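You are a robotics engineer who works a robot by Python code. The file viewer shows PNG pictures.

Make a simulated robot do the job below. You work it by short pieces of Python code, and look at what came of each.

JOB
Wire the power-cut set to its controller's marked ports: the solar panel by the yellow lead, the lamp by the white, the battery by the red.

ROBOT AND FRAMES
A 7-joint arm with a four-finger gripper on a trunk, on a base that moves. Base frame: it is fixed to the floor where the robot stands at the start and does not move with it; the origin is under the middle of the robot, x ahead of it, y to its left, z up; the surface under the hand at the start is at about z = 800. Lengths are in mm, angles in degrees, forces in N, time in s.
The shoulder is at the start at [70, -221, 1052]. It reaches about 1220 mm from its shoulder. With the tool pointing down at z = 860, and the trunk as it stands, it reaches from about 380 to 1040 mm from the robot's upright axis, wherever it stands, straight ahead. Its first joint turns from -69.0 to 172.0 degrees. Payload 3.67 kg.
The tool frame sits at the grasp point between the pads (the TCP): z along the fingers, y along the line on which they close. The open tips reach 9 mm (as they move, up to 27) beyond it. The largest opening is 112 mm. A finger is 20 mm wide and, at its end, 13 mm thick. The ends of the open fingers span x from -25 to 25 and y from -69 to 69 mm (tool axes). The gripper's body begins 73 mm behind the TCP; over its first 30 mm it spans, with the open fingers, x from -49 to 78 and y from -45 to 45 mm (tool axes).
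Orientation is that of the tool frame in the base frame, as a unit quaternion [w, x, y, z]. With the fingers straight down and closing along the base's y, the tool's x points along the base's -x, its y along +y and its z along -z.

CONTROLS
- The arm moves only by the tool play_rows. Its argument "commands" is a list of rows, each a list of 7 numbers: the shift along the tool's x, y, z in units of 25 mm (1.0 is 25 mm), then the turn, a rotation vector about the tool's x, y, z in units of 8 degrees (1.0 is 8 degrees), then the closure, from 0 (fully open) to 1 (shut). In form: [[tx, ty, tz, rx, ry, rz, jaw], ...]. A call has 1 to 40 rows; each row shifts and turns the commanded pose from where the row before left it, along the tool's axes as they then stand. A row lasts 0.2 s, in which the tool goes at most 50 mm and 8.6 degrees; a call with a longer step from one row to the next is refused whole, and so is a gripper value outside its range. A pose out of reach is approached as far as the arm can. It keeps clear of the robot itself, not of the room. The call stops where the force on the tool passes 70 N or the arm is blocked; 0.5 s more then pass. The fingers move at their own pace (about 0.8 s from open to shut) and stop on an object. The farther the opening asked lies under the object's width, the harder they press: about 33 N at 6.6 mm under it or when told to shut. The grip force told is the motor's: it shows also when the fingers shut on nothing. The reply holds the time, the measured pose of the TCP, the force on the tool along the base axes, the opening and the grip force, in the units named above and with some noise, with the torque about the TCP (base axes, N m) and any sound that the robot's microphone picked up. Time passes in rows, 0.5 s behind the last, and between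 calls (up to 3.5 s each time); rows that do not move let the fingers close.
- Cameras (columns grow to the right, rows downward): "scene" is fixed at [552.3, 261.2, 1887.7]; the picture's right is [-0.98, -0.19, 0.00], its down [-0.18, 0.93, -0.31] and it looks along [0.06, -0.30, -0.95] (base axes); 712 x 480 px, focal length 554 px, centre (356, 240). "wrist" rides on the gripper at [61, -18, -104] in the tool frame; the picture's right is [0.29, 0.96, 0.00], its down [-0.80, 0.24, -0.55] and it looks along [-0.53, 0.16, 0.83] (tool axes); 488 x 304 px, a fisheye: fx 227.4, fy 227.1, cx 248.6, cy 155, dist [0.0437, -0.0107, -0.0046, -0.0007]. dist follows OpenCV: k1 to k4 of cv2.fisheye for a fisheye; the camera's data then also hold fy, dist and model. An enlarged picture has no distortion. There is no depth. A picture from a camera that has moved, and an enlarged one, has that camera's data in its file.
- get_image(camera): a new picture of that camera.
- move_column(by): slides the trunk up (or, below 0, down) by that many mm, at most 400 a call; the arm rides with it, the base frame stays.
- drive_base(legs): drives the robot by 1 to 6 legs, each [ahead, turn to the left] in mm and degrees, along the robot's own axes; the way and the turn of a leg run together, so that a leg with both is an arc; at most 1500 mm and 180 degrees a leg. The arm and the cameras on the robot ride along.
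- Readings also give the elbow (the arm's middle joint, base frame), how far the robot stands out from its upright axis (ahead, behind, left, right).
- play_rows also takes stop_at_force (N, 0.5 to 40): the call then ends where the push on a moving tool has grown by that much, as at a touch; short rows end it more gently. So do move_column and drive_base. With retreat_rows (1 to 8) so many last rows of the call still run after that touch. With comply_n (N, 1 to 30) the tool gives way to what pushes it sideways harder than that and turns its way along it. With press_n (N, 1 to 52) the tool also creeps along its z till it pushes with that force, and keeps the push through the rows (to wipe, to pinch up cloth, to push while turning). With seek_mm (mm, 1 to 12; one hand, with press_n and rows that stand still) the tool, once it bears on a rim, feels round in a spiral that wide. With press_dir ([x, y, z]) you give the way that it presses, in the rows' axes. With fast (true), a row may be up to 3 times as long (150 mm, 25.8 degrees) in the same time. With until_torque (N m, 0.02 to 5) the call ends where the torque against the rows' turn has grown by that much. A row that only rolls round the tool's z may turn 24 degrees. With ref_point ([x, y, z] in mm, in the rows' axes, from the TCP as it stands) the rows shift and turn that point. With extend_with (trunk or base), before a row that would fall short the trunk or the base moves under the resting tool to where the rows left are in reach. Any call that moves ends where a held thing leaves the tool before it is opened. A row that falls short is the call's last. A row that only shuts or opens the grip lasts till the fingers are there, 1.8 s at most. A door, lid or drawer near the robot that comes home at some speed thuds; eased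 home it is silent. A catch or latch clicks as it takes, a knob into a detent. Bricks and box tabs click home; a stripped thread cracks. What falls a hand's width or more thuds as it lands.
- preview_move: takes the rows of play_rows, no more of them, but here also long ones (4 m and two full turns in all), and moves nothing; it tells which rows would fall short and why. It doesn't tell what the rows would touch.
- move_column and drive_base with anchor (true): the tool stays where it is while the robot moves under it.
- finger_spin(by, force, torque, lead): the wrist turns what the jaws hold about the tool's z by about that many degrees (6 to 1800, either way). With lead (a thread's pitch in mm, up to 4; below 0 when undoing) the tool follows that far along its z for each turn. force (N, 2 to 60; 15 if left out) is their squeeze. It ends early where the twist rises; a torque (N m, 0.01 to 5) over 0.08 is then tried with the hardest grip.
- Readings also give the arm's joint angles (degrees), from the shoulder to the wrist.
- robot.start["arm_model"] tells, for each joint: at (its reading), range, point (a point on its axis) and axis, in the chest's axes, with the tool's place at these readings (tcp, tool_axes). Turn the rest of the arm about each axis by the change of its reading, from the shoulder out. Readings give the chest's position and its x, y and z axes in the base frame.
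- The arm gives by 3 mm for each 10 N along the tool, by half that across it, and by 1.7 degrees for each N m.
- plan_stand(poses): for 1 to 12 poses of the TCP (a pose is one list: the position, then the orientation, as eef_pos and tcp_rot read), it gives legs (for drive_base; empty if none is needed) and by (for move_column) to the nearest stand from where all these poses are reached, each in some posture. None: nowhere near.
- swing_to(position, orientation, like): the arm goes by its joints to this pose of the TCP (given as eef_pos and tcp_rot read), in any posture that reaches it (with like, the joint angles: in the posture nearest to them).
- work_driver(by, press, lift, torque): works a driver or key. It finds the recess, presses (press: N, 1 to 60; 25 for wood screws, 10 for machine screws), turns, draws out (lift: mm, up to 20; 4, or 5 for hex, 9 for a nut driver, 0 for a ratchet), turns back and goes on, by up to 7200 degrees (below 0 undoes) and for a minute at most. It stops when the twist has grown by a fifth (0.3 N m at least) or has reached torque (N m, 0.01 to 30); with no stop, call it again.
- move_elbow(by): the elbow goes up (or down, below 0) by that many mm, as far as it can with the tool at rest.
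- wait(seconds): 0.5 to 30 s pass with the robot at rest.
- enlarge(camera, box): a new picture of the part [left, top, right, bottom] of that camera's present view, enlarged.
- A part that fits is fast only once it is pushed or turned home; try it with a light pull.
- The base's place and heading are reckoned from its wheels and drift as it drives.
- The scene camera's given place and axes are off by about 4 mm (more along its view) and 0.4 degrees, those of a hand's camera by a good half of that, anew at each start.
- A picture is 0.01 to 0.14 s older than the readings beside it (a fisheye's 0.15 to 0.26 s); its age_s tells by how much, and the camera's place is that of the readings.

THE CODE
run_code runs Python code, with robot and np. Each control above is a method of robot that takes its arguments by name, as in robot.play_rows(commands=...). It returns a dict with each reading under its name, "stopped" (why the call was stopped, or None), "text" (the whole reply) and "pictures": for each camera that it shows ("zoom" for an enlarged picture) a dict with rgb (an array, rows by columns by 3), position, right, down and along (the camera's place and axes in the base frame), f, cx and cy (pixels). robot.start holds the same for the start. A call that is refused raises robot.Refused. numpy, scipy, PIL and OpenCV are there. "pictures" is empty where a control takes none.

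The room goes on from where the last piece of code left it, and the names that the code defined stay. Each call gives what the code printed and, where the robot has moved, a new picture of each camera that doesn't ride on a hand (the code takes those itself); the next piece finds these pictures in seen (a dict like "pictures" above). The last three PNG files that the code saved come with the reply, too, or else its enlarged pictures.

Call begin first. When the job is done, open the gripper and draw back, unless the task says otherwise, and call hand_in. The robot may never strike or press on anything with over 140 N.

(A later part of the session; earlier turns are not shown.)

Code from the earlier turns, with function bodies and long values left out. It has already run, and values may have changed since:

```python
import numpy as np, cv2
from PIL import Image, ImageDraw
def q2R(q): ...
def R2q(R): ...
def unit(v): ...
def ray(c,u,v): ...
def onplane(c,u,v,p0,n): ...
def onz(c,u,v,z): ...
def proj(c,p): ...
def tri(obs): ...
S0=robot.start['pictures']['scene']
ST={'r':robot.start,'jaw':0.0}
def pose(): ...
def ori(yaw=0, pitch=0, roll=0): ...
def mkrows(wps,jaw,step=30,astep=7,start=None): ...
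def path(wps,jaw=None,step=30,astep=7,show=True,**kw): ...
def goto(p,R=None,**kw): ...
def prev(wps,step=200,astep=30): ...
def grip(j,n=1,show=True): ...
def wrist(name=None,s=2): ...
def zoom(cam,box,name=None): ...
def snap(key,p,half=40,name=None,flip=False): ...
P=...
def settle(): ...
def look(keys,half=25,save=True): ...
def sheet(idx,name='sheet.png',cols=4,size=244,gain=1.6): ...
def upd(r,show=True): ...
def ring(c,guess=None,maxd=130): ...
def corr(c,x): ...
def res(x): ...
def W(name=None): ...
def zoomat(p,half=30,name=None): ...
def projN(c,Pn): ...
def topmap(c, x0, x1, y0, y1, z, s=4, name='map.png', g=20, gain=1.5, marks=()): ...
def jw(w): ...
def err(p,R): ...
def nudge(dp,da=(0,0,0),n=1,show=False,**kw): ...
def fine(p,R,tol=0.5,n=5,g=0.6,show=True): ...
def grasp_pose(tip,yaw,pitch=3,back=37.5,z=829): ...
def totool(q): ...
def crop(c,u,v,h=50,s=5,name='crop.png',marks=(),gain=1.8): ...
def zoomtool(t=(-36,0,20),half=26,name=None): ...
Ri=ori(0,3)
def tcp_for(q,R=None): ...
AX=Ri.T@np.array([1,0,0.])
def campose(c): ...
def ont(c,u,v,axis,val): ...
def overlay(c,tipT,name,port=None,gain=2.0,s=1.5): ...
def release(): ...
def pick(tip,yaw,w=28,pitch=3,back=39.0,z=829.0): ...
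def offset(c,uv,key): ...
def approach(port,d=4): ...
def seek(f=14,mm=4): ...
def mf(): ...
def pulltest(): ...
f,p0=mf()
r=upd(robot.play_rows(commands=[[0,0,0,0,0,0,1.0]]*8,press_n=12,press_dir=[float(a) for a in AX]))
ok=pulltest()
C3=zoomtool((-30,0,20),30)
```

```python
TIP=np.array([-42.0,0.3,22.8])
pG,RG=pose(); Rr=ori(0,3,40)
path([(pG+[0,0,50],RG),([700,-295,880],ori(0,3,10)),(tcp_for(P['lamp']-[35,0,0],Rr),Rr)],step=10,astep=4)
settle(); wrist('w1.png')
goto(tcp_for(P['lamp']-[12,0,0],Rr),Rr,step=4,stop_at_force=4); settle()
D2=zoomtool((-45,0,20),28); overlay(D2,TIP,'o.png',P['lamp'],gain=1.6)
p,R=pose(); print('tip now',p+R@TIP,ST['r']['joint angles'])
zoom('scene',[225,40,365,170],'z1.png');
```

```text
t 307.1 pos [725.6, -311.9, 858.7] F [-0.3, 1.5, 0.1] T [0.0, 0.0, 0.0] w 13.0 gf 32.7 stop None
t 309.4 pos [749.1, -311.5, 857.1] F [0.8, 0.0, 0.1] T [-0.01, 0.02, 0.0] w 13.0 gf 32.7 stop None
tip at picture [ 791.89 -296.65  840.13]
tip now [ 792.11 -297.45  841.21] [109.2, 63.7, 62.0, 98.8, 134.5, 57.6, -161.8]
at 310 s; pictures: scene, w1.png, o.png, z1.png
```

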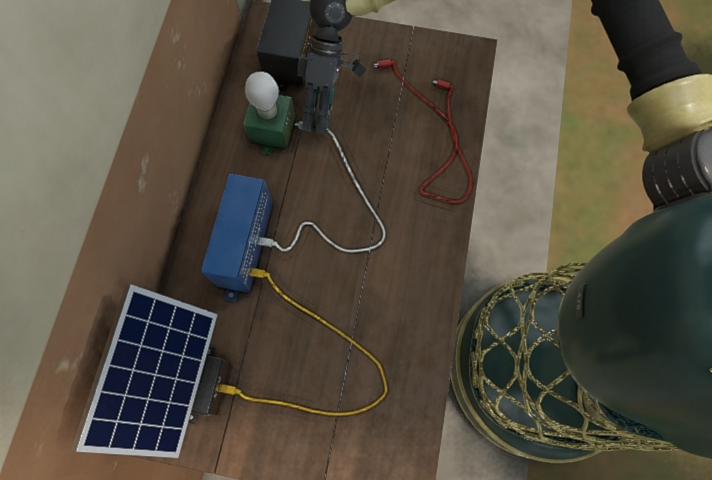

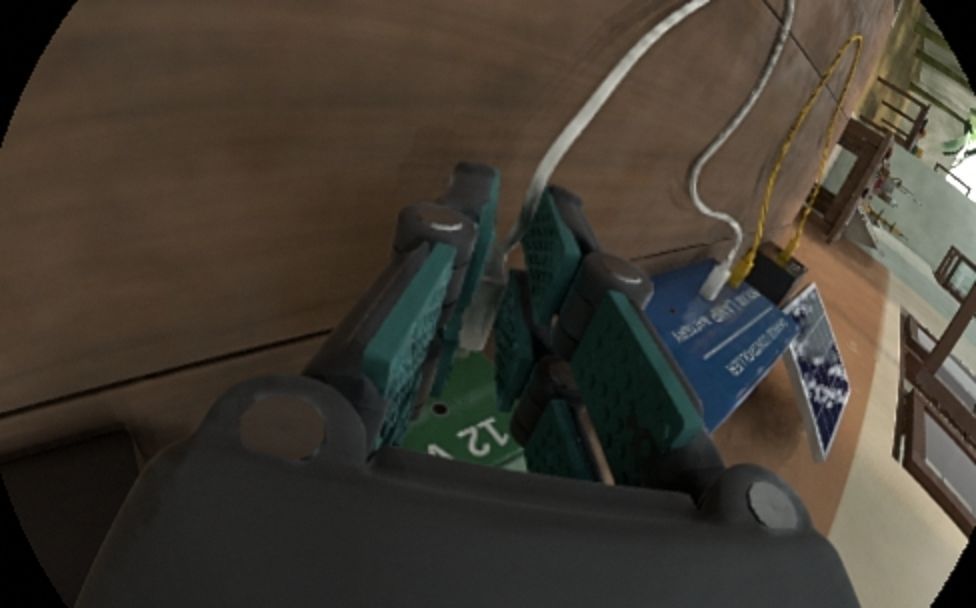

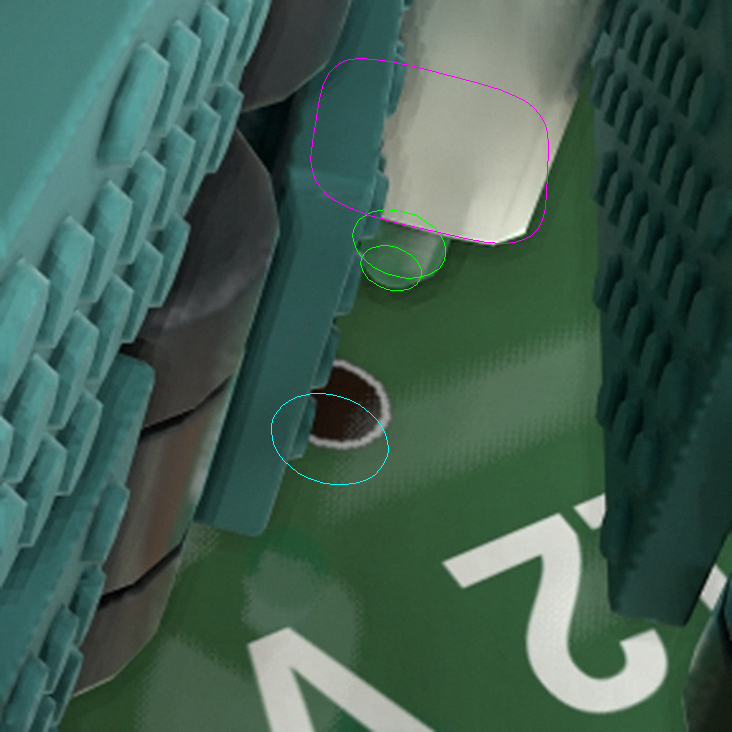

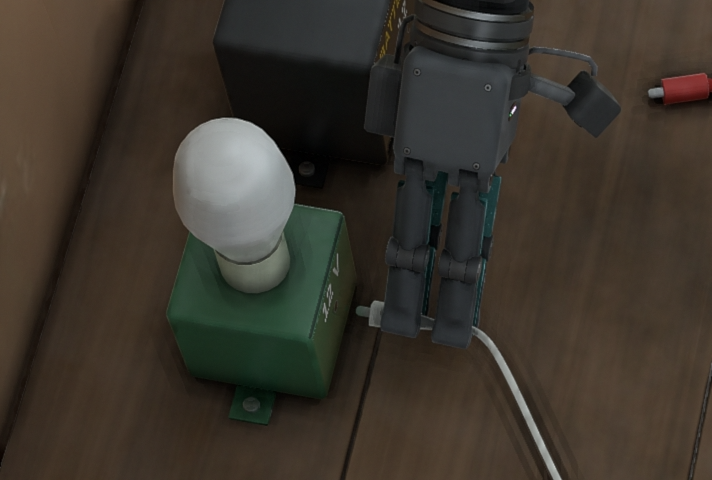

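```python
P['lamp'][0]=803.5
e=offset(D2,(333/1.5-.5,404/1.5-.5),'lamp'); print('offset',e)
p,R=pose(); port=p+R@TIP+e; print('port by readings',port)
approach(port,4)
D3=zoomtool((-45,0,20),28); overlay(D3,TIP,'o0.png',gain=1.6)
zoom('scene',[275,110,320,140],'z1.png');
```

```text
offset [11.61 -0.61 -0.22]
port by readings [ 803.72 -298.07  840.99]
tip-port [-4.51 -0.22  1.49]
tip at picture [ 800.61 -297.92  840.8 ]
at 311 s; pictures: scene, o0.png, z1.png
```

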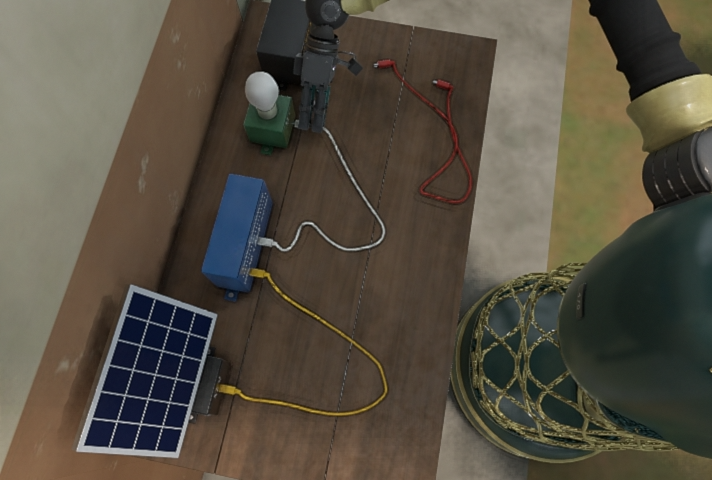

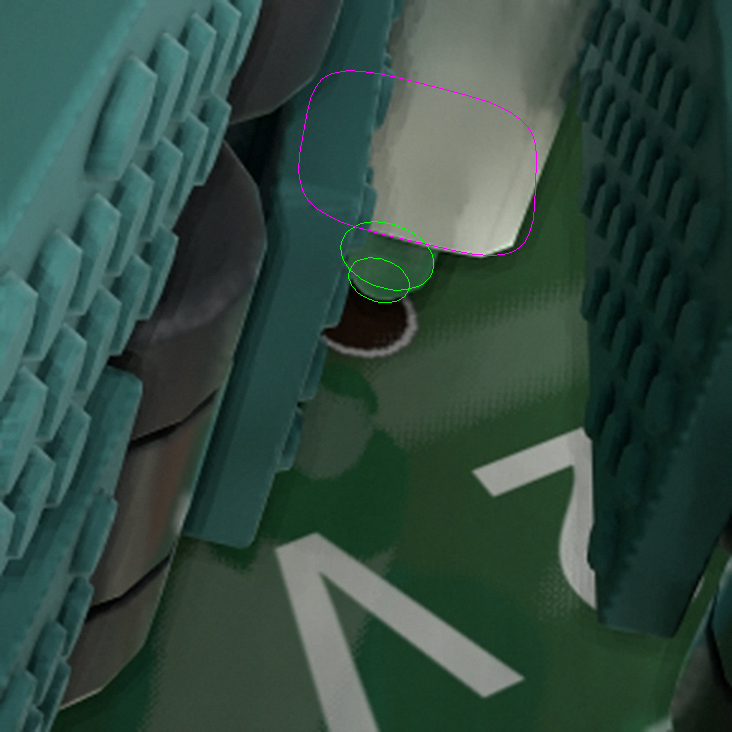

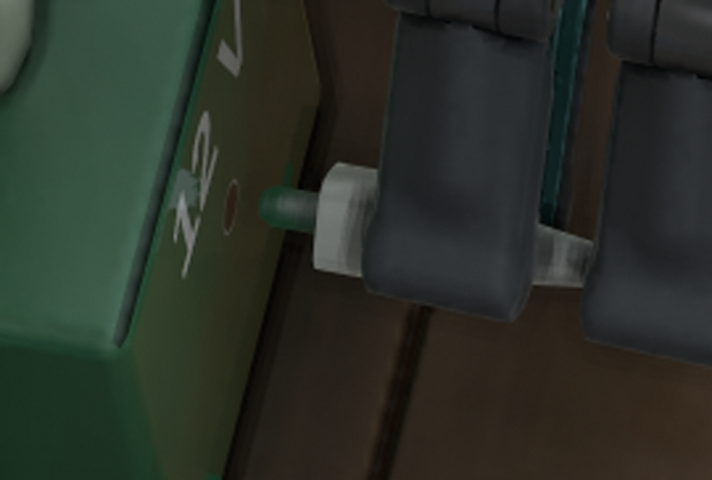

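```python
r=seek()
D4=zoomtool((-40,0,20),28); overlay(D4,TIP,'o.png',gain=1.6)
if 'snap' in r['text']:
    ok=pulltest(); print(ok)
zoom('scene',[275,110,320,140],'z1.png');
```

```text
t 315.8 pos [771.5, -312.6, 859.4] F [-6.1, -3.7, -2.6] T [-0.07, 0.14, -0.1] w 13.0 gf 33.1 stop stopped in row 5: it sank and bears again, or is held from two sides; the commanded pose is now the measured one
   >> mean force: [-6.27, -0.63, -0.45]
   >> the tool went since the first touch: [7.6, -0.8, 1.7]
   >> heard: snap
   >> stopped in row 5: it sank and bears again, or is held from two sides; the commanded pose is now the measured one
tip now [ 813.3  -297.77  841.61]
tip at picture [ 814.41 -297.86  839.85]
start [-4.98 -3.23 -3.11] [ 771.5 -312.6  859.4]
pull [ 2.86  0.66 -1.82] [-0.1 -0.1 -0.3]
push [-7.52 -0.91  0.98] [ 0.  -0.3 -0.2]
True
at 325 s; pictures: scene, o.png, z1.png
```

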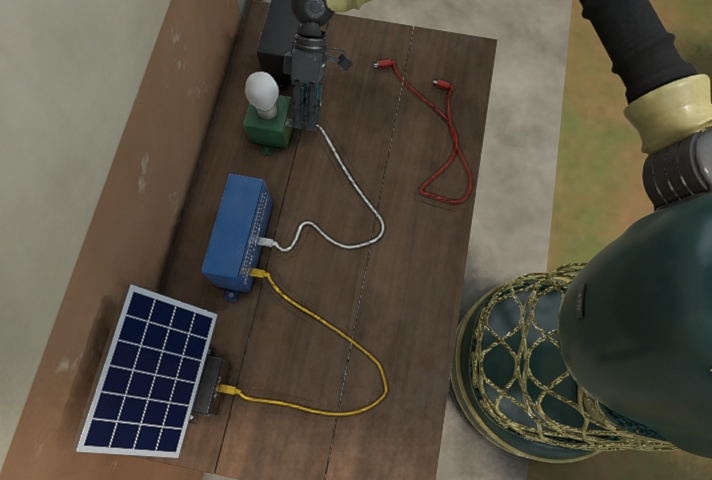

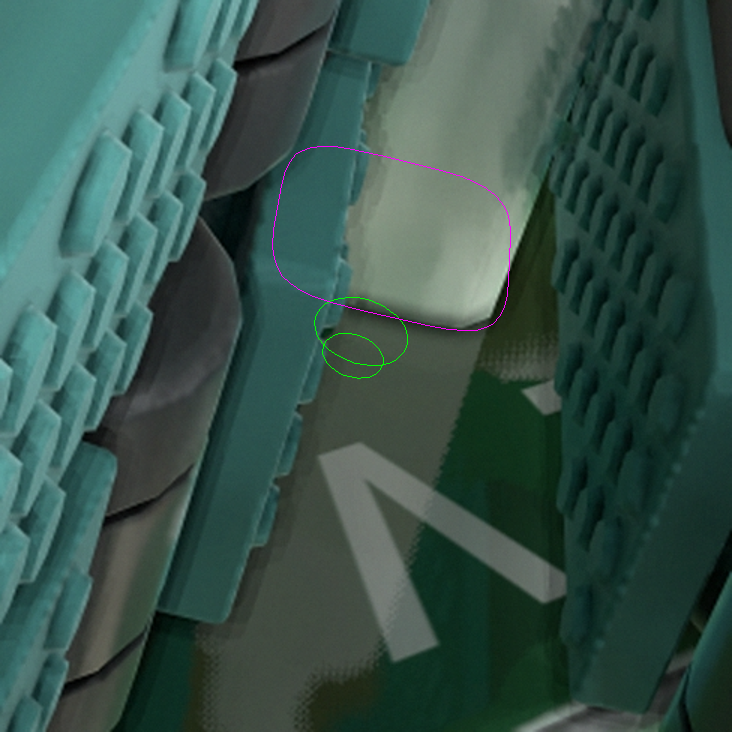

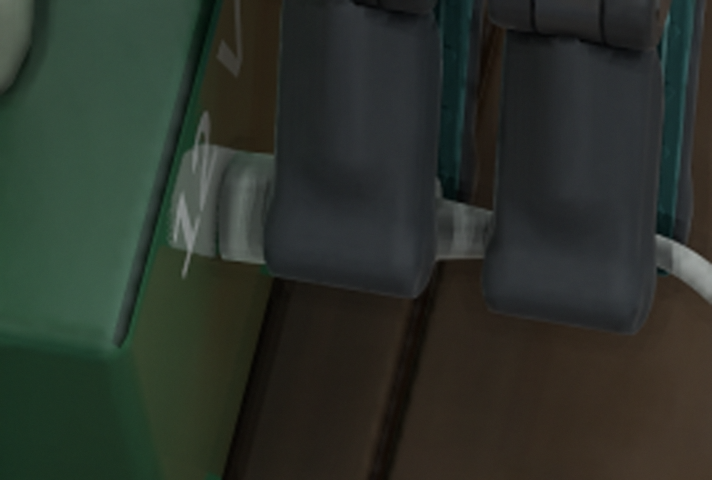

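```python
grip(jw(30),2,show=False)
nudge([-6,0,0],n=2)
p,R=pose()
goto(p+[-25,0,0]-R[:,2]*45,R,step=10)
settle(); zoomat([793,-298,841],40,'w1.png')
path([([680,-380,920],ori(0,3)),([630,-480,880],ori(-10,0))],jaw=0.3,step=25); settle()
C1=zoomat([625,-480,806],85)
topmap(C1,580,690,-530,-420,806.5,s=6,name='map.png',g=10)
print(ST['r']['joint angles'])
goto([500,-460,880],ori(-10,0),step=25); settle()
C1b=zoomat([500,-460,806],85)
topmap(C1b,450,560,-510,-400,806.5,s=6,name='map2.png',g=10)
print(ST['r']['joint angles'])
```

```text
t 329.5 pos [744.5, -342.2, 893.4] F [0.0, 0.0, 0.2] T [0.01, -0.01, -0.01] w 30.3 gf 0.0 stop None
t 332.7 pos [630.7, -479.1, 877.5] F [1.0, -0.5, 0.9] T [0.01, 0.01, -0.01] w 78.7 gf 0.0 stop None
[130.4, 74.4, 48.8, 112.4, 98.4, 84.5, -136.3]
t 334.9 pos [497.3, -457.9, 881.6] F [0.0, 0.0, 0.1] T [0.0, -0.03, -0.01] w 78.7 gf 0.0 stop None
[137.3, 89.3, 49.4, 129.9, 94.5, 94.8, -129.5]
at 335 s; pictures: scene, w1.png, map.png, map2.png
```

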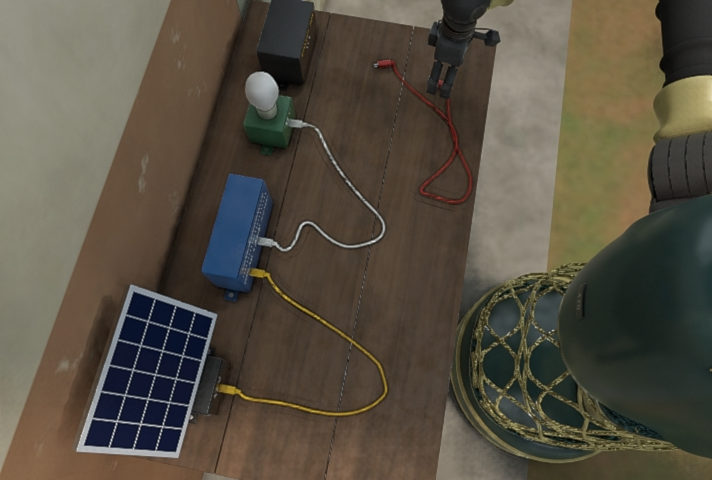

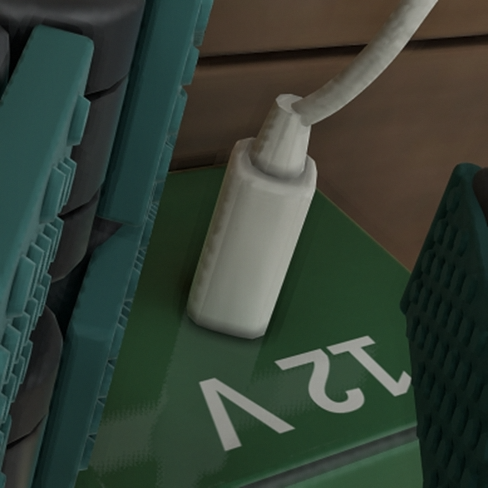

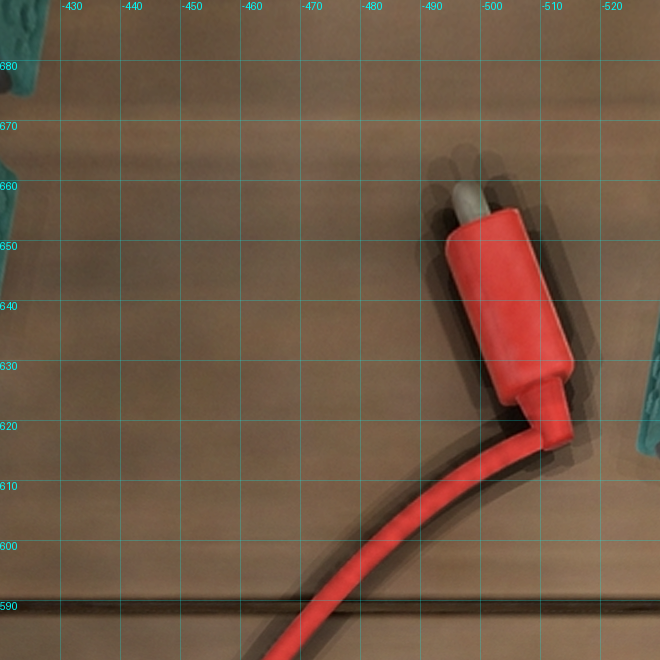

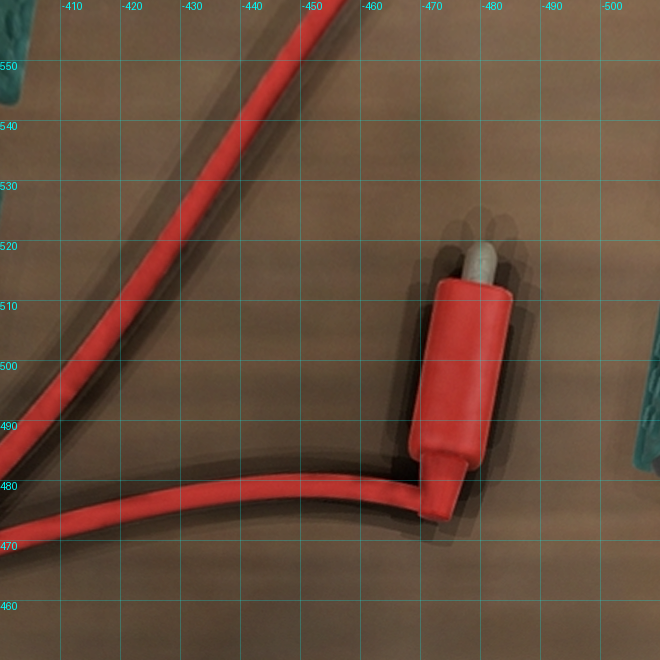

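```python
goto([600,-500,880],ori(5,3),step=25)
pg,Rg=pick([659.8,-497.2],19.5,w=22,back=46,pitch=3)
print(ST['r']['joint angles'])
C2=zoomtool((-10,0,22),60,'w1.png')
```

```text
t 336.8 pos [603.2, -500.7, 879.4] F [-0.5, -0.3, 0.4] T [0.0, 0.06, 0.01] w 78.7 gf 0.0 stop None
t 338.3 pos [614.2, -513.6, 844.0] F [-0.6, -0.3, -0.6] T [-0.01, 0.01, 0.0] w 22.0 gf 0.1 stop None
fine err [0.23 0.15 0.5 ] [0.36 0.2  0.28] 2
t 342.9 pos [614.6, -513.5, 828.9] F [-0.3, 0.1, 0.1] T [-0.03, 0.01, -0.01] w 22.0 gf 0.0 stop None
err (array([0.73, 0.45, 0.3 ]), array([0.04, 0.03, 0.03]))
[130.5, 79.9, 45.0, 113.5, 93.4, 80.0, -168.7]
at 343 s; pictures: scene, w1.png
```

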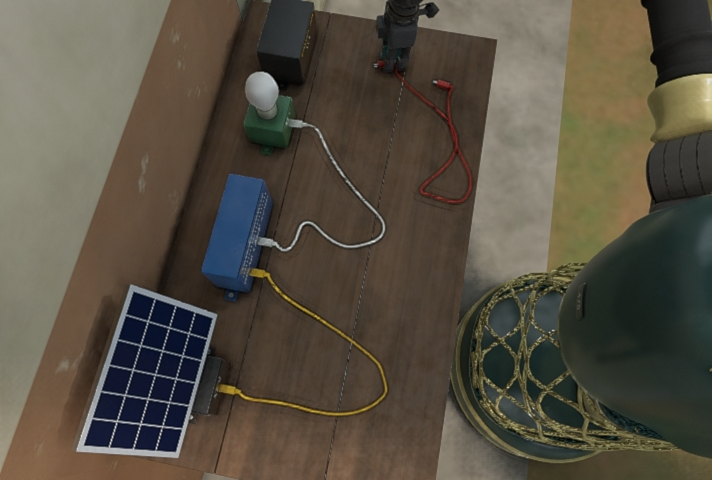

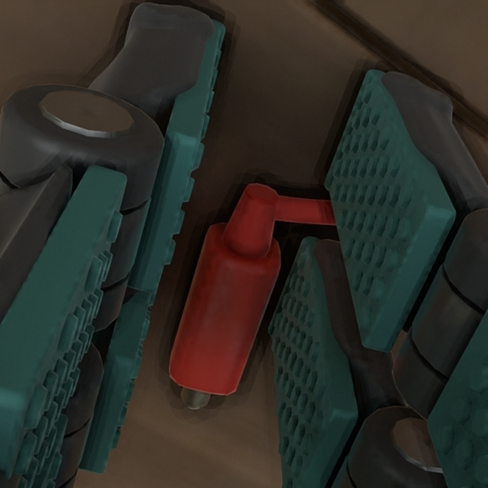

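```python
grip(1.0,2); settle()
TIP=np.array([-45.0,0.4,22.8])
C3=zoomtool((-35,0,20),30); overlay(C3,TIP,'o0.png',gain=1.5)
pG,RG=pose()
path([(pG+[0,0,60],RG),([640,-400,940],ori(0,3)),([690,-150,930],ori(0,3)),([700,-91,885],Ri),(tcp_for(P['cb']-[35,0,0]),Ri)],step=12,astep=4)
settle(); wrist('w1.png')
goto(tcp_for(P['cb']-[10,0,0]),Ri,step=5); settle()
D2=zoomtool((-48,0,20),28); overlay(D2,TIP,'o.png',P['cb'],gain=1.6)
p,R=pose(); print('tip now',p+R@TIP)
```

```text
t 344.2 pos [614.6, -513.1, 829.0] F [-0.7, 0.7, 0.1] T [-0.01, -0.04, -0.02] w 13.1 gf 31.9 stop None
   >> mean force: [0.09, -0.23, 0.18]
tip at picture [ 659.84 -499.24  809.08]
t 353.2 pos [691.2, -132.0, 916.9] F [0.8, 0.1, -0.6] T [-0.02, -0.03, 0.0] w 13.1 gf 32.8 stop None
t 355.2 pos [723.2, -89.9, 860.1] F [0.1, 0.1, 0.0] T [0.01, 0.05, -0.01] w 13.1 gf 33.0 stop None
t 357.1 pos [747.0, -91.3, 863.0] F [0.4, -0.4, -0.6] T [0.0, 0.01, -0.02] w 13.1 gf 32.3 stop None
tip at picture [793.62 -91.7  841.73]
tip now [792.92 -91.02 842.47]
at 358 s; pictures: scene, o0.png, w1.png, o.png
```

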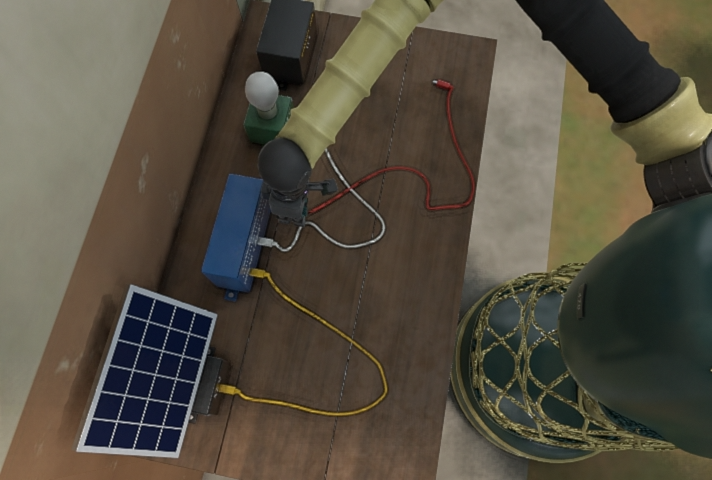

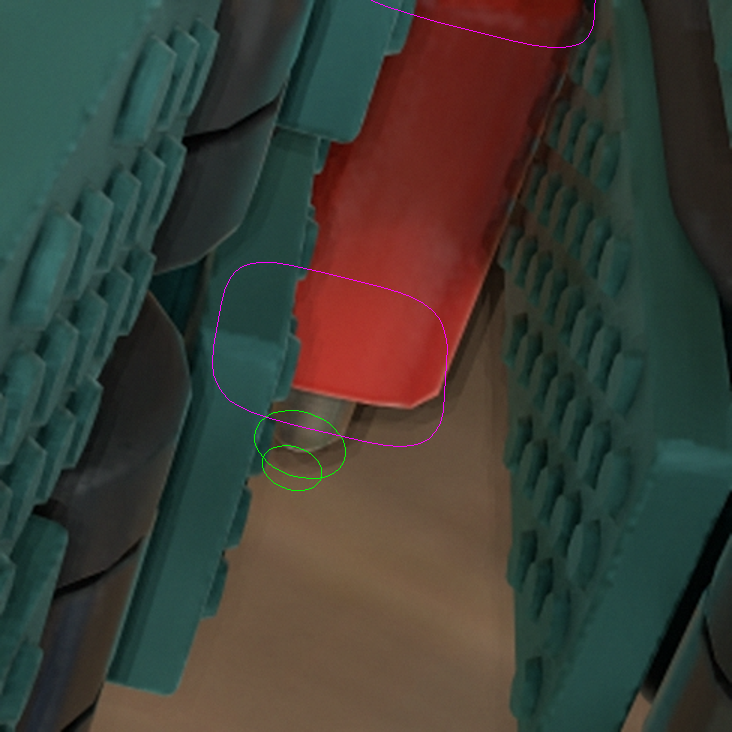

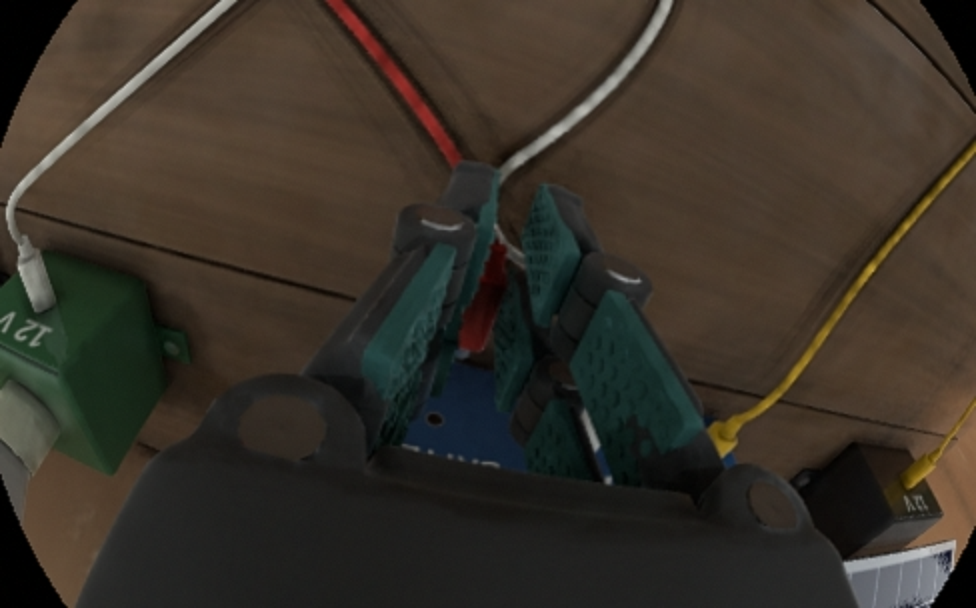

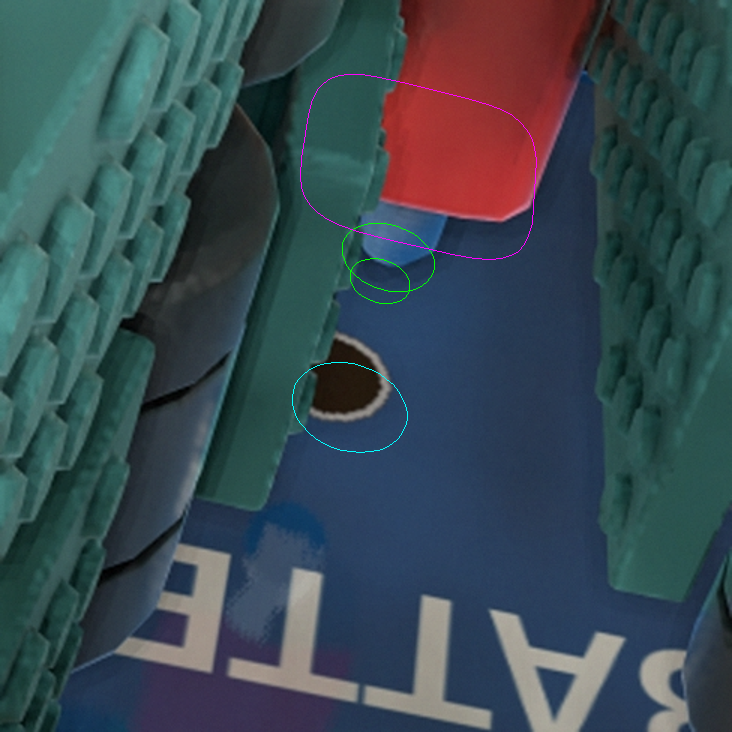

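```python
TIP=np.array([-42.2,0.6,23.2]); P['cb'][0]=803.3
e=offset(D2,(333/1.5-.5,377/1.5-.5),'cb'); print('offset',e)
p,R=pose(); port=p+R@TIP+e; print('port by readings',port)
approach(port,3)
D3=zoomtool((-45,0,20),28); overlay(D3,TIP,'o0.png',gain=1.6)
r=seek()
D4=zoomtool((-40,0,20),28); overlay(D4,TIP,'o.png',gain=1.6)
ok=False
if 'snap' in r['text']:
    ok=pulltest(); print(ok)
```

```text
offset [12.46 -0.81 -0.55]
port by readings [802.61 -91.63 841.38]
tip-port [-1.76  1.26 -0.26]
tip at picture [802.65 -91.35 838.98]
t 363.4 pos [770.5, -92.0, 864.6] F [-4.2, -0.5, -4.2] T [-0.01, 0.1, 0.0] w 13.1 gf 32.7 stop stopped in row 5: it sank and bears again, or is held from two sides; the commanded pose is now the measured one
   >> mean force: [-6.29, -0.48, 0.78]
   >> the tool went since the first touch: [7.8, 0.3, 2.3]
   >> heard: snap
   >> stopped in row 5: it sank and bears again, or is held from two sides; the commanded pose is now the measured one
tip now [812.56 -91.68 841.14]
tip at picture [814.6  -92.33 840.77]
start [-4.91 -0.26 -2.11] [770.5 -91.9 864.7]
pull [ 5.41 -0.37 -2.46] [-0.2  0.  -0.3]
push [-4.83  0.62  0.29] [-0.1 -0.1 -0.1]
True
at 372 s; pictures: scene, o0.png, o.png
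```

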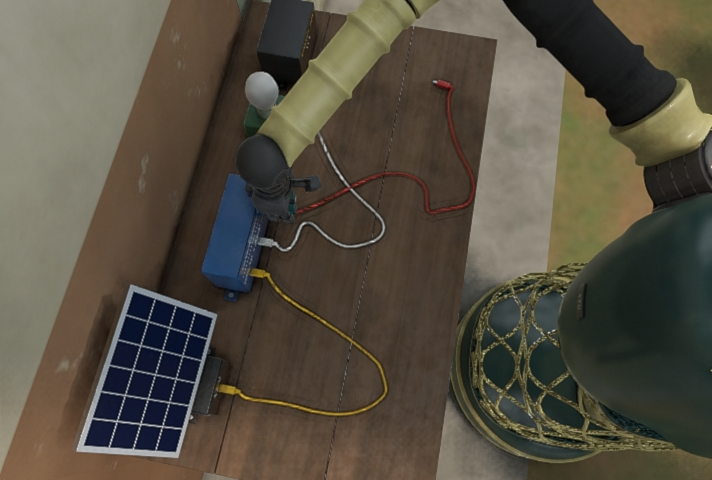

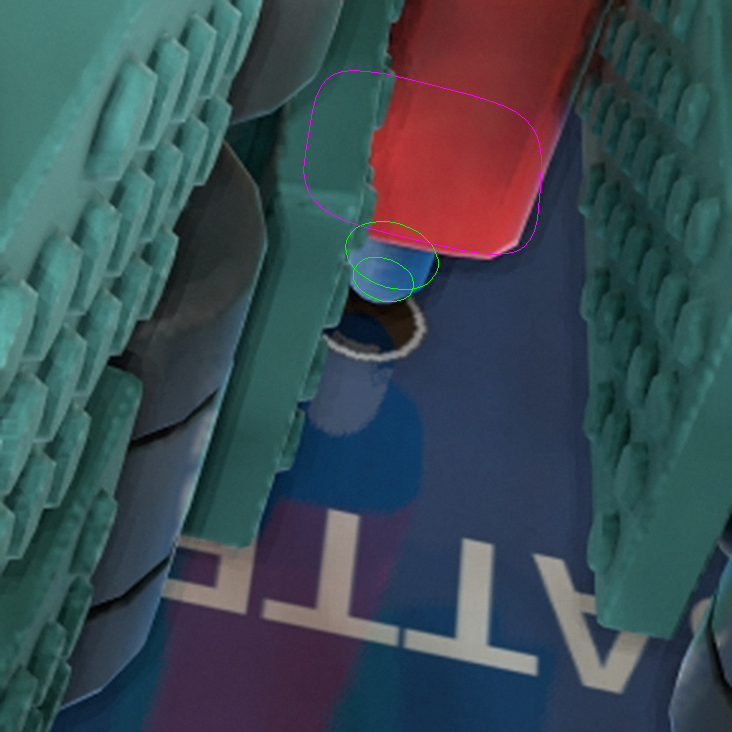

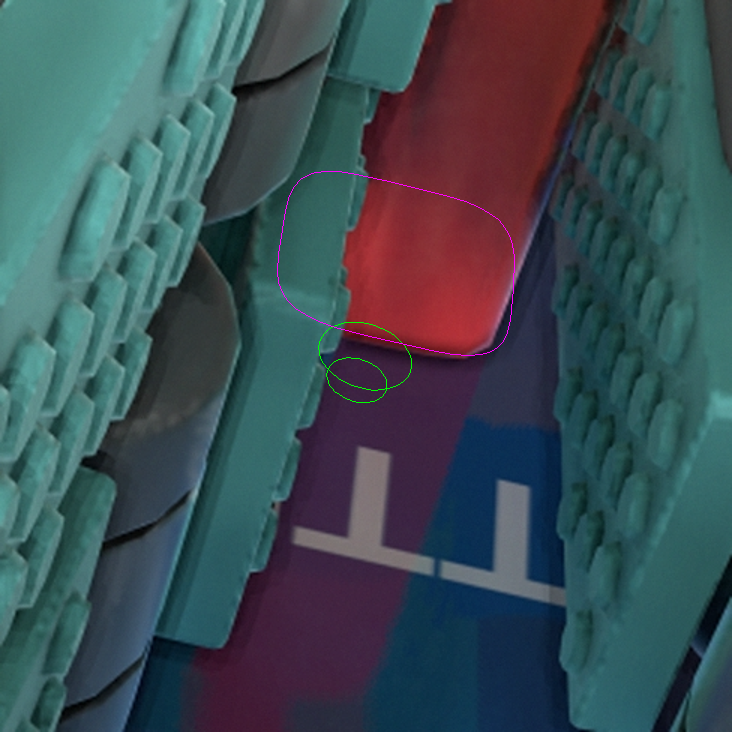

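```python
grip(jw(30),2,show=False)
nudge([-2,0,14],n=3)
p,R=pose(); goto(p+[-25,0,40],R,step=12)
settle(); zoomat([793,-91,841],40,'w1.png')
path([([640,-250,930],ori(0,3)),([490,-470,872],ori(-9,0))],jaw=0.3,step=30); settle()
C1b=zoomat([495,-470,806],70)
topmap(C1b,450,540,-510,-420,806.5,s=7,name='map2.png',g=10);
```

```text
t 375.6 pos [745.4, -91.0, 918.1] F [-0.4, 0.3, -0.3] T [-0.02, 0.0, 0.04] w 29.8 gf 0.0 stop None
t 380.1 pos [488.3, -470.5, 871.4] F [-0.2, 0.8, 0.5] T [0.01, 0.01, -0.01] w 78.8 gf 0.1 stop None
at 381 s; pictures: scene, w1.png, map2.png
```

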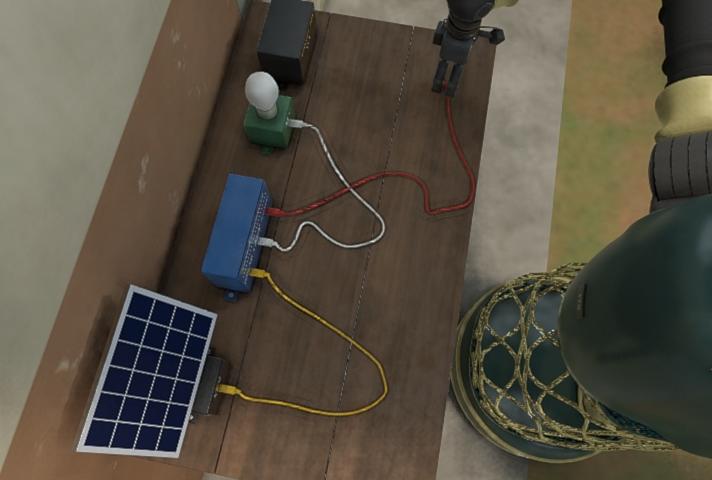

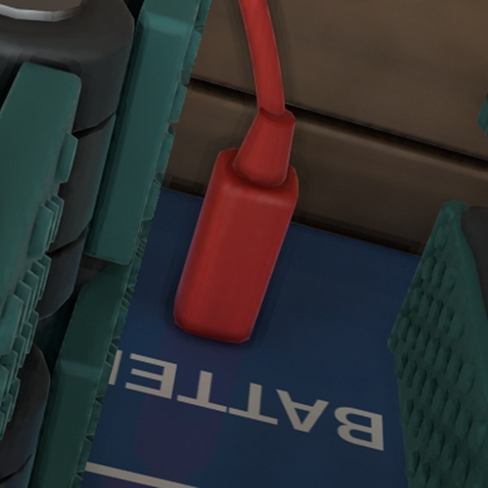

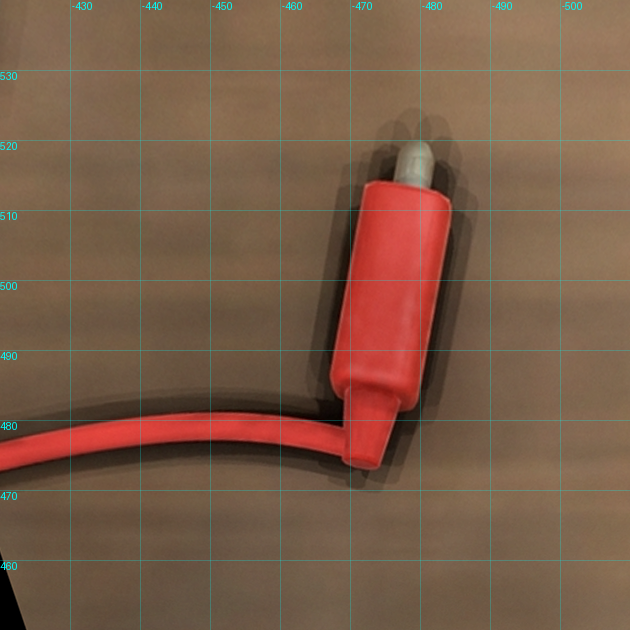

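```python
print('battery top corner',onplane(S0,300.4,58,[0,-423,0],[0,1,0]))
pg,Rg=pick([520,-480],-9.5,w=22,back=44.5,pitch=3)
C2=zoomtool((-10,0,22),60,'w1.png')
```

```text
battery top corner [ 806.19 -423.    895.08]
t 381.7 pos [476.4, -471.8, 845.0] F [1.0, 0.1, -0.3] T [-0.01, 0.02, 0.02] w 21.7 gf 0.1 stop None
fine err [-0.05 -1.26 -0.5 ] [-0.26 -0.1  -0.09] 2
t 386.6 pos [475.9, -473.3, 827.8] F [-0.2, -0.6, 0.4] T [-0.01, -0.03, 0.06] w 21.7 gf 0.5 stop None
err (array([-0.95,  0.94,  1.3 ]), array([ 0.21, -0.03,  0.03]))
at 387 s; pictures: scene, w1.png
```

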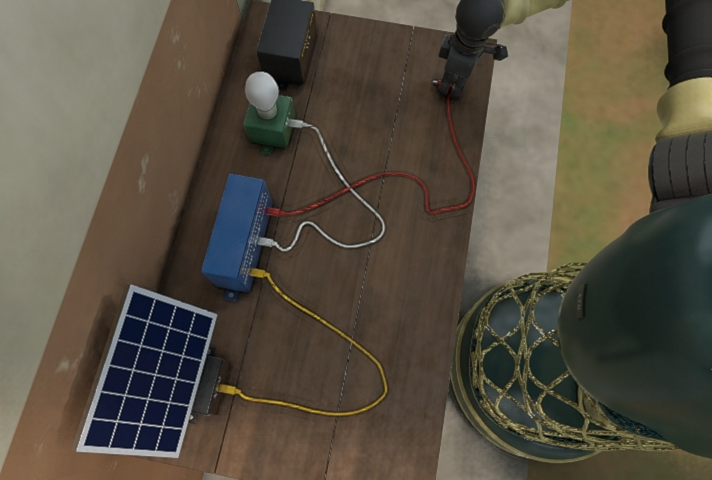

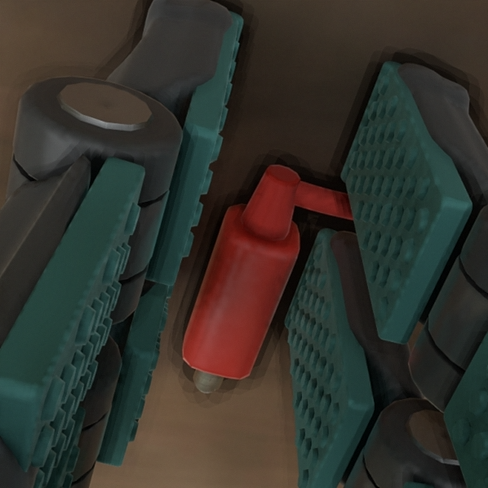

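```python
grip(1.0,2); settle()
TIP=np.array([-42.0,0.5,23.0])
C3=zoomtool((-35,0,20),30); overlay(C3,TIP,'o0.png',gain=1.5)
pG,RG=pose(); P['bat'][0]=804
path([(pG+[0,0,50],RG),([620,-490,880],Ri),(tcp_for(P['bat']-[35,0,0]),Ri)],step=10,astep=4)
settle(); wrist('w1.png')
goto(tcp_for(P['bat']-[11,0,0]),Ri,step=5); settle()
D2=zoomtool((-48,0,20),28); overlay(D2,TIP,'o.png',P['bat'],gain=2)
p,R=pose(); print('tip now',p+R@TIP,ST['r']['joint angles'])
```

```text
t 387.8 pos [475.8, -473.1, 827.4] F [0.2, 0.0, 0.7] T [0.0, -0.01, -0.03] w 13.3 gf 32.9 stop None
   >> mean force: [-0.04, -0.05, 0.78]
tip at picture [ 517.76 -479.78  806.8 ]
t 395.0 pos [724.1, -494.1, 866.2] F [0.0, 0.6, -0.3] T [-0.02, 0.01, -0.02] w 13.3 gf 32.6 stop None
t 397.1 pos [748.4, -491.3, 861.5] F [-0.1, -0.2, -0.3] T [0.03, 0.0, 0.0] w 13.3 gf 32.9 stop None
tip at picture [ 792.24 -492.35  839.88]
tip now [ 791.59 -490.63  840.63] [123.7, 62.8, 47.8, 96.6, 102.3, 74.6, -153.0]
at 398 s; pictures: scene, o0.png, w1.png, o.png
```

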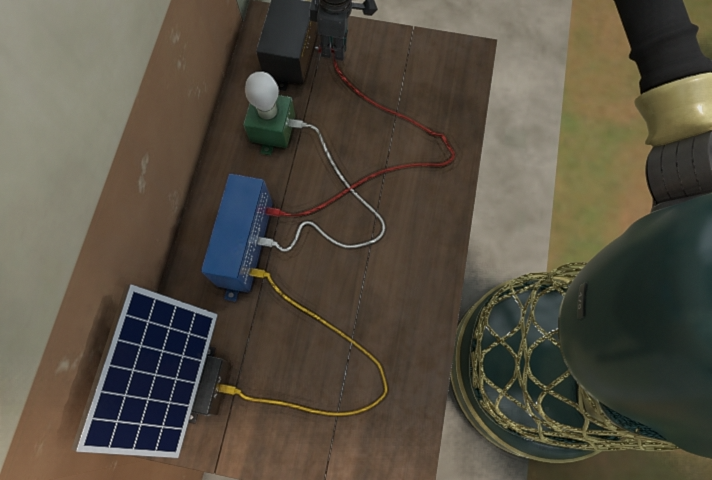

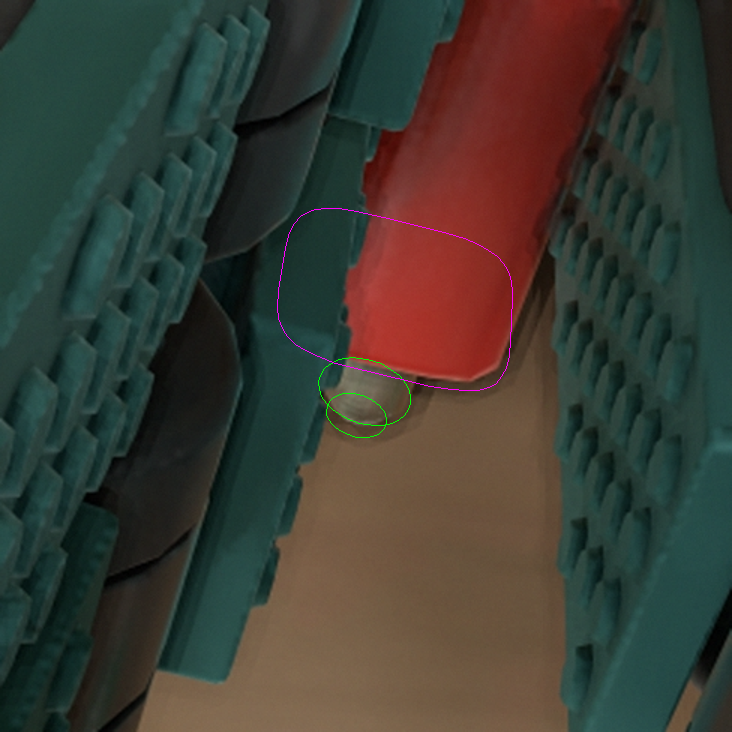

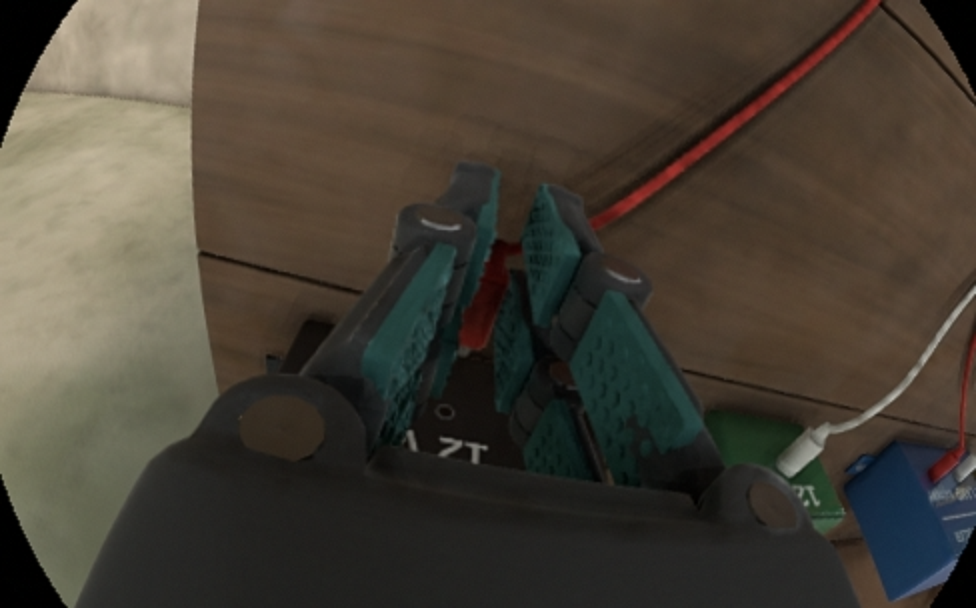

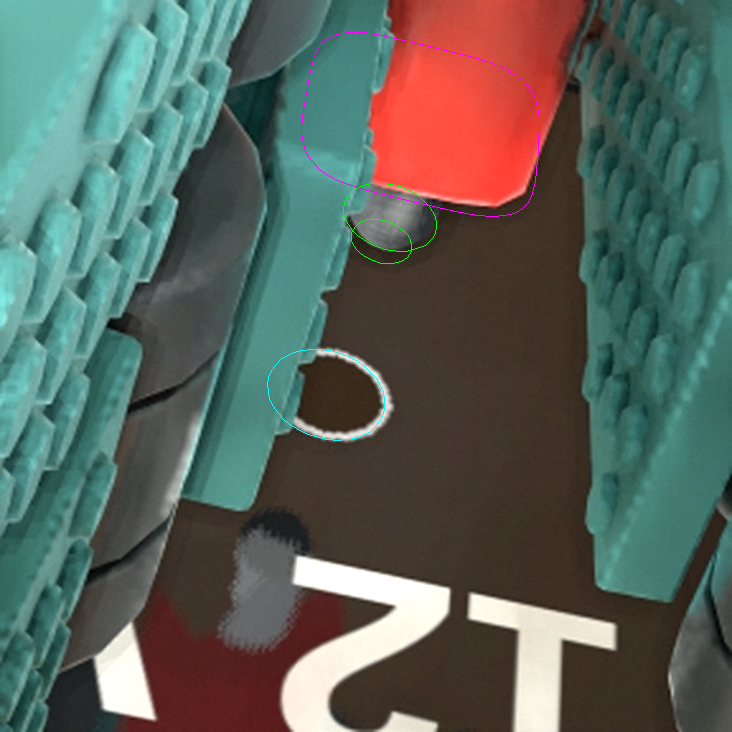

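```python
TIP=np.array([-41.0,0.5,23.0])
e=offset(D2,(333/1.5-.5,395/1.5-.5),'bat'); print('offset',e)
p,R=pose(); port=p+R@TIP+e; print('port by readings',port)
approach(port,3.5)
D3=zoomtool((-45,0,20),28); overlay(D3,TIP,'o0.png',gain=1.6)
r=seek()
D4=zoomtool((-40,0,20),28); overlay(D4,TIP,'o.png',gain=1.6)
ok=False
if 'snap' in r['text']:
    ok=pulltest(); print(ok)
```

```text
offset [12.76  0.06  1.43]
port by readings [ 803.36 -490.57  842.01]
tip-port [-1.56 -0.86 -1.13]
tip at picture [ 802.25 -492.95  839.8 ]
t 403.5 pos [772.6, -493.2, 863.0] F [-3.0, 0.0, -2.8] T [-0.01, 0.09, -0.02] w 13.3 gf 32.9 stop stopped in row 5: it sank and bears again, or is held from two sides; the commanded pose is now the measured one
   >> mean force: [-6.01, 0.29, 1.14]
   >> the tool went since the first touch: [7.4, -0.3, 1.6]
   >> heard: snap
   >> stopped in row 5: it sank and bears again, or is held from two sides; the commanded pose is now the measured one
tip now [ 813.78 -492.2   840.33]
tip at picture [ 813.98 -492.62  841.07]
start [-2.95 -0.44 -1.98] [ 772.6 -493.1  863. ]
pull [ 3.21  1.51 -2.97] [-0.1 -0.1 -0.1]
push [-6.32 -2.13 -0.41] [0.  0.1 0.1]
True
at 410 s; pictures: scene, o0.png, o.png
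```

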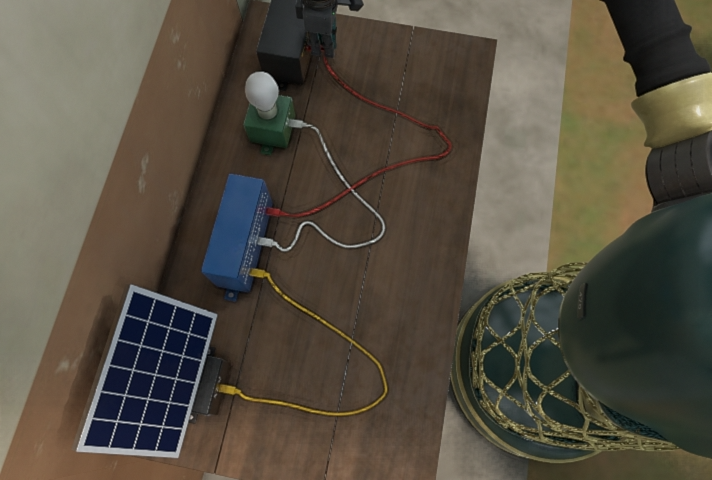

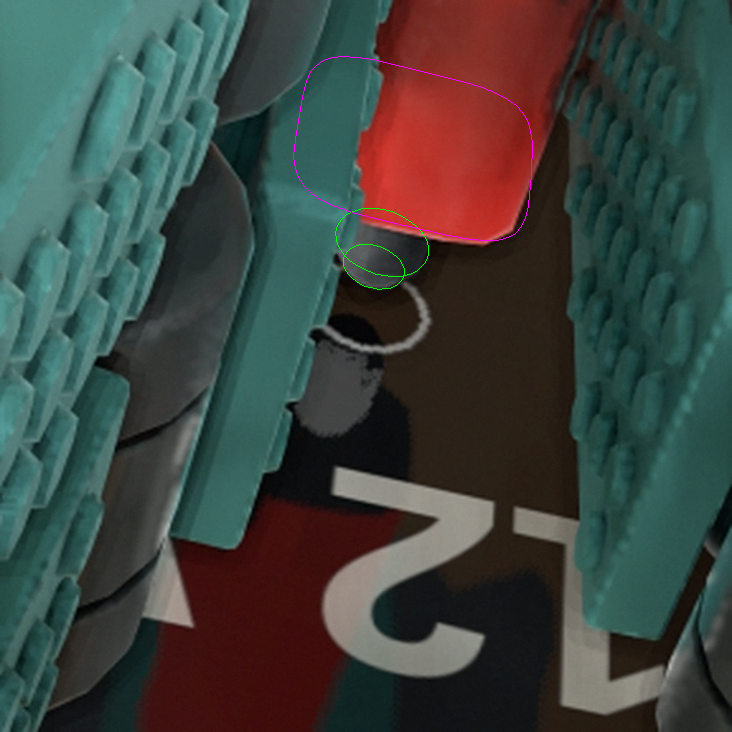

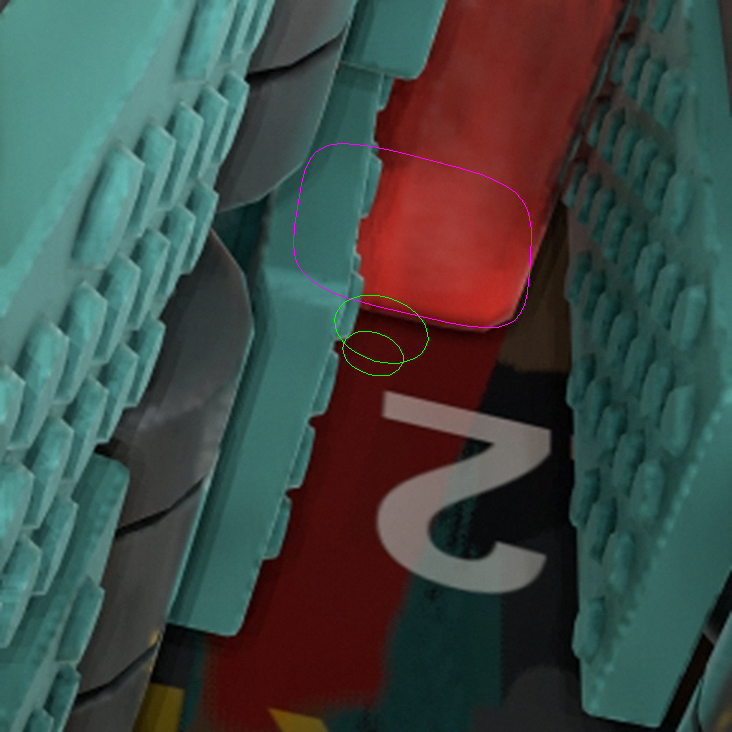

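```python
grip(jw(30),2,show=False)
nudge([-1,0,16],n=4)
p,R=pose(); goto(p+[-25,0,40],R,step=12)
settle(); zoomat([793,-493,841],40,'w1.png')
path([([660,-470,960],ori(0,10)),([620,-40,960],ori(0,20))],jaw=0.0,step=30); settle()
zoomat([800,-27,850],60,'w2.png')
goto([480,-420,1080],ori(0,0),step=35); upd(robot.wait(seconds=2))
boxes=[[205,372,250,402],[240,255,285,285],[245,227,290,257],[253,197,298,227],[275,108,320,138],[293,33,338,63]]
im=Image.new('RGB',(356*3,480))
for i,b in enumerate(boxes):
    c=zoom('scene',b); im.paste(Image.fromarray(np.clip(c['rgb']*1.4,0,255).astype(np.uint8)).resize((356,240),Image.LANCZOS),((i%3)*356,(i//3)*240))
im.save('final.png')
```

```text
t 413.9 pos [749.4, -492.2, 917.9] F [-0.2, -0.5, -0.3] T [0.0, 0.05, -0.01] w 30.0 gf 0.1 stop None
t 418.6 pos [617.4, -41.3, 960.1] F [-0.7, 0.4, -0.6] T [0.0, 0.0, 0.03] w 112.0 gf 0.1 stop None
t 422.1 pos [481.6, -419.4, 1079.5] F [0.6, -0.4, -0.8] T [0.03, 0.0, 0.0] w 112.0 gf 0.0 stop None
t 424.1 pos [481.7, -419.0, 1079.3] F [0.8, -0.1, -0.1] T [0.01, -0.01, 0.02] w 112.0 gf 0.0 stop None
   >> mean force: [0.02, -0.09, 0.02]
at 424 s; pictures: scene, w1.png, w2.png, final.png
```

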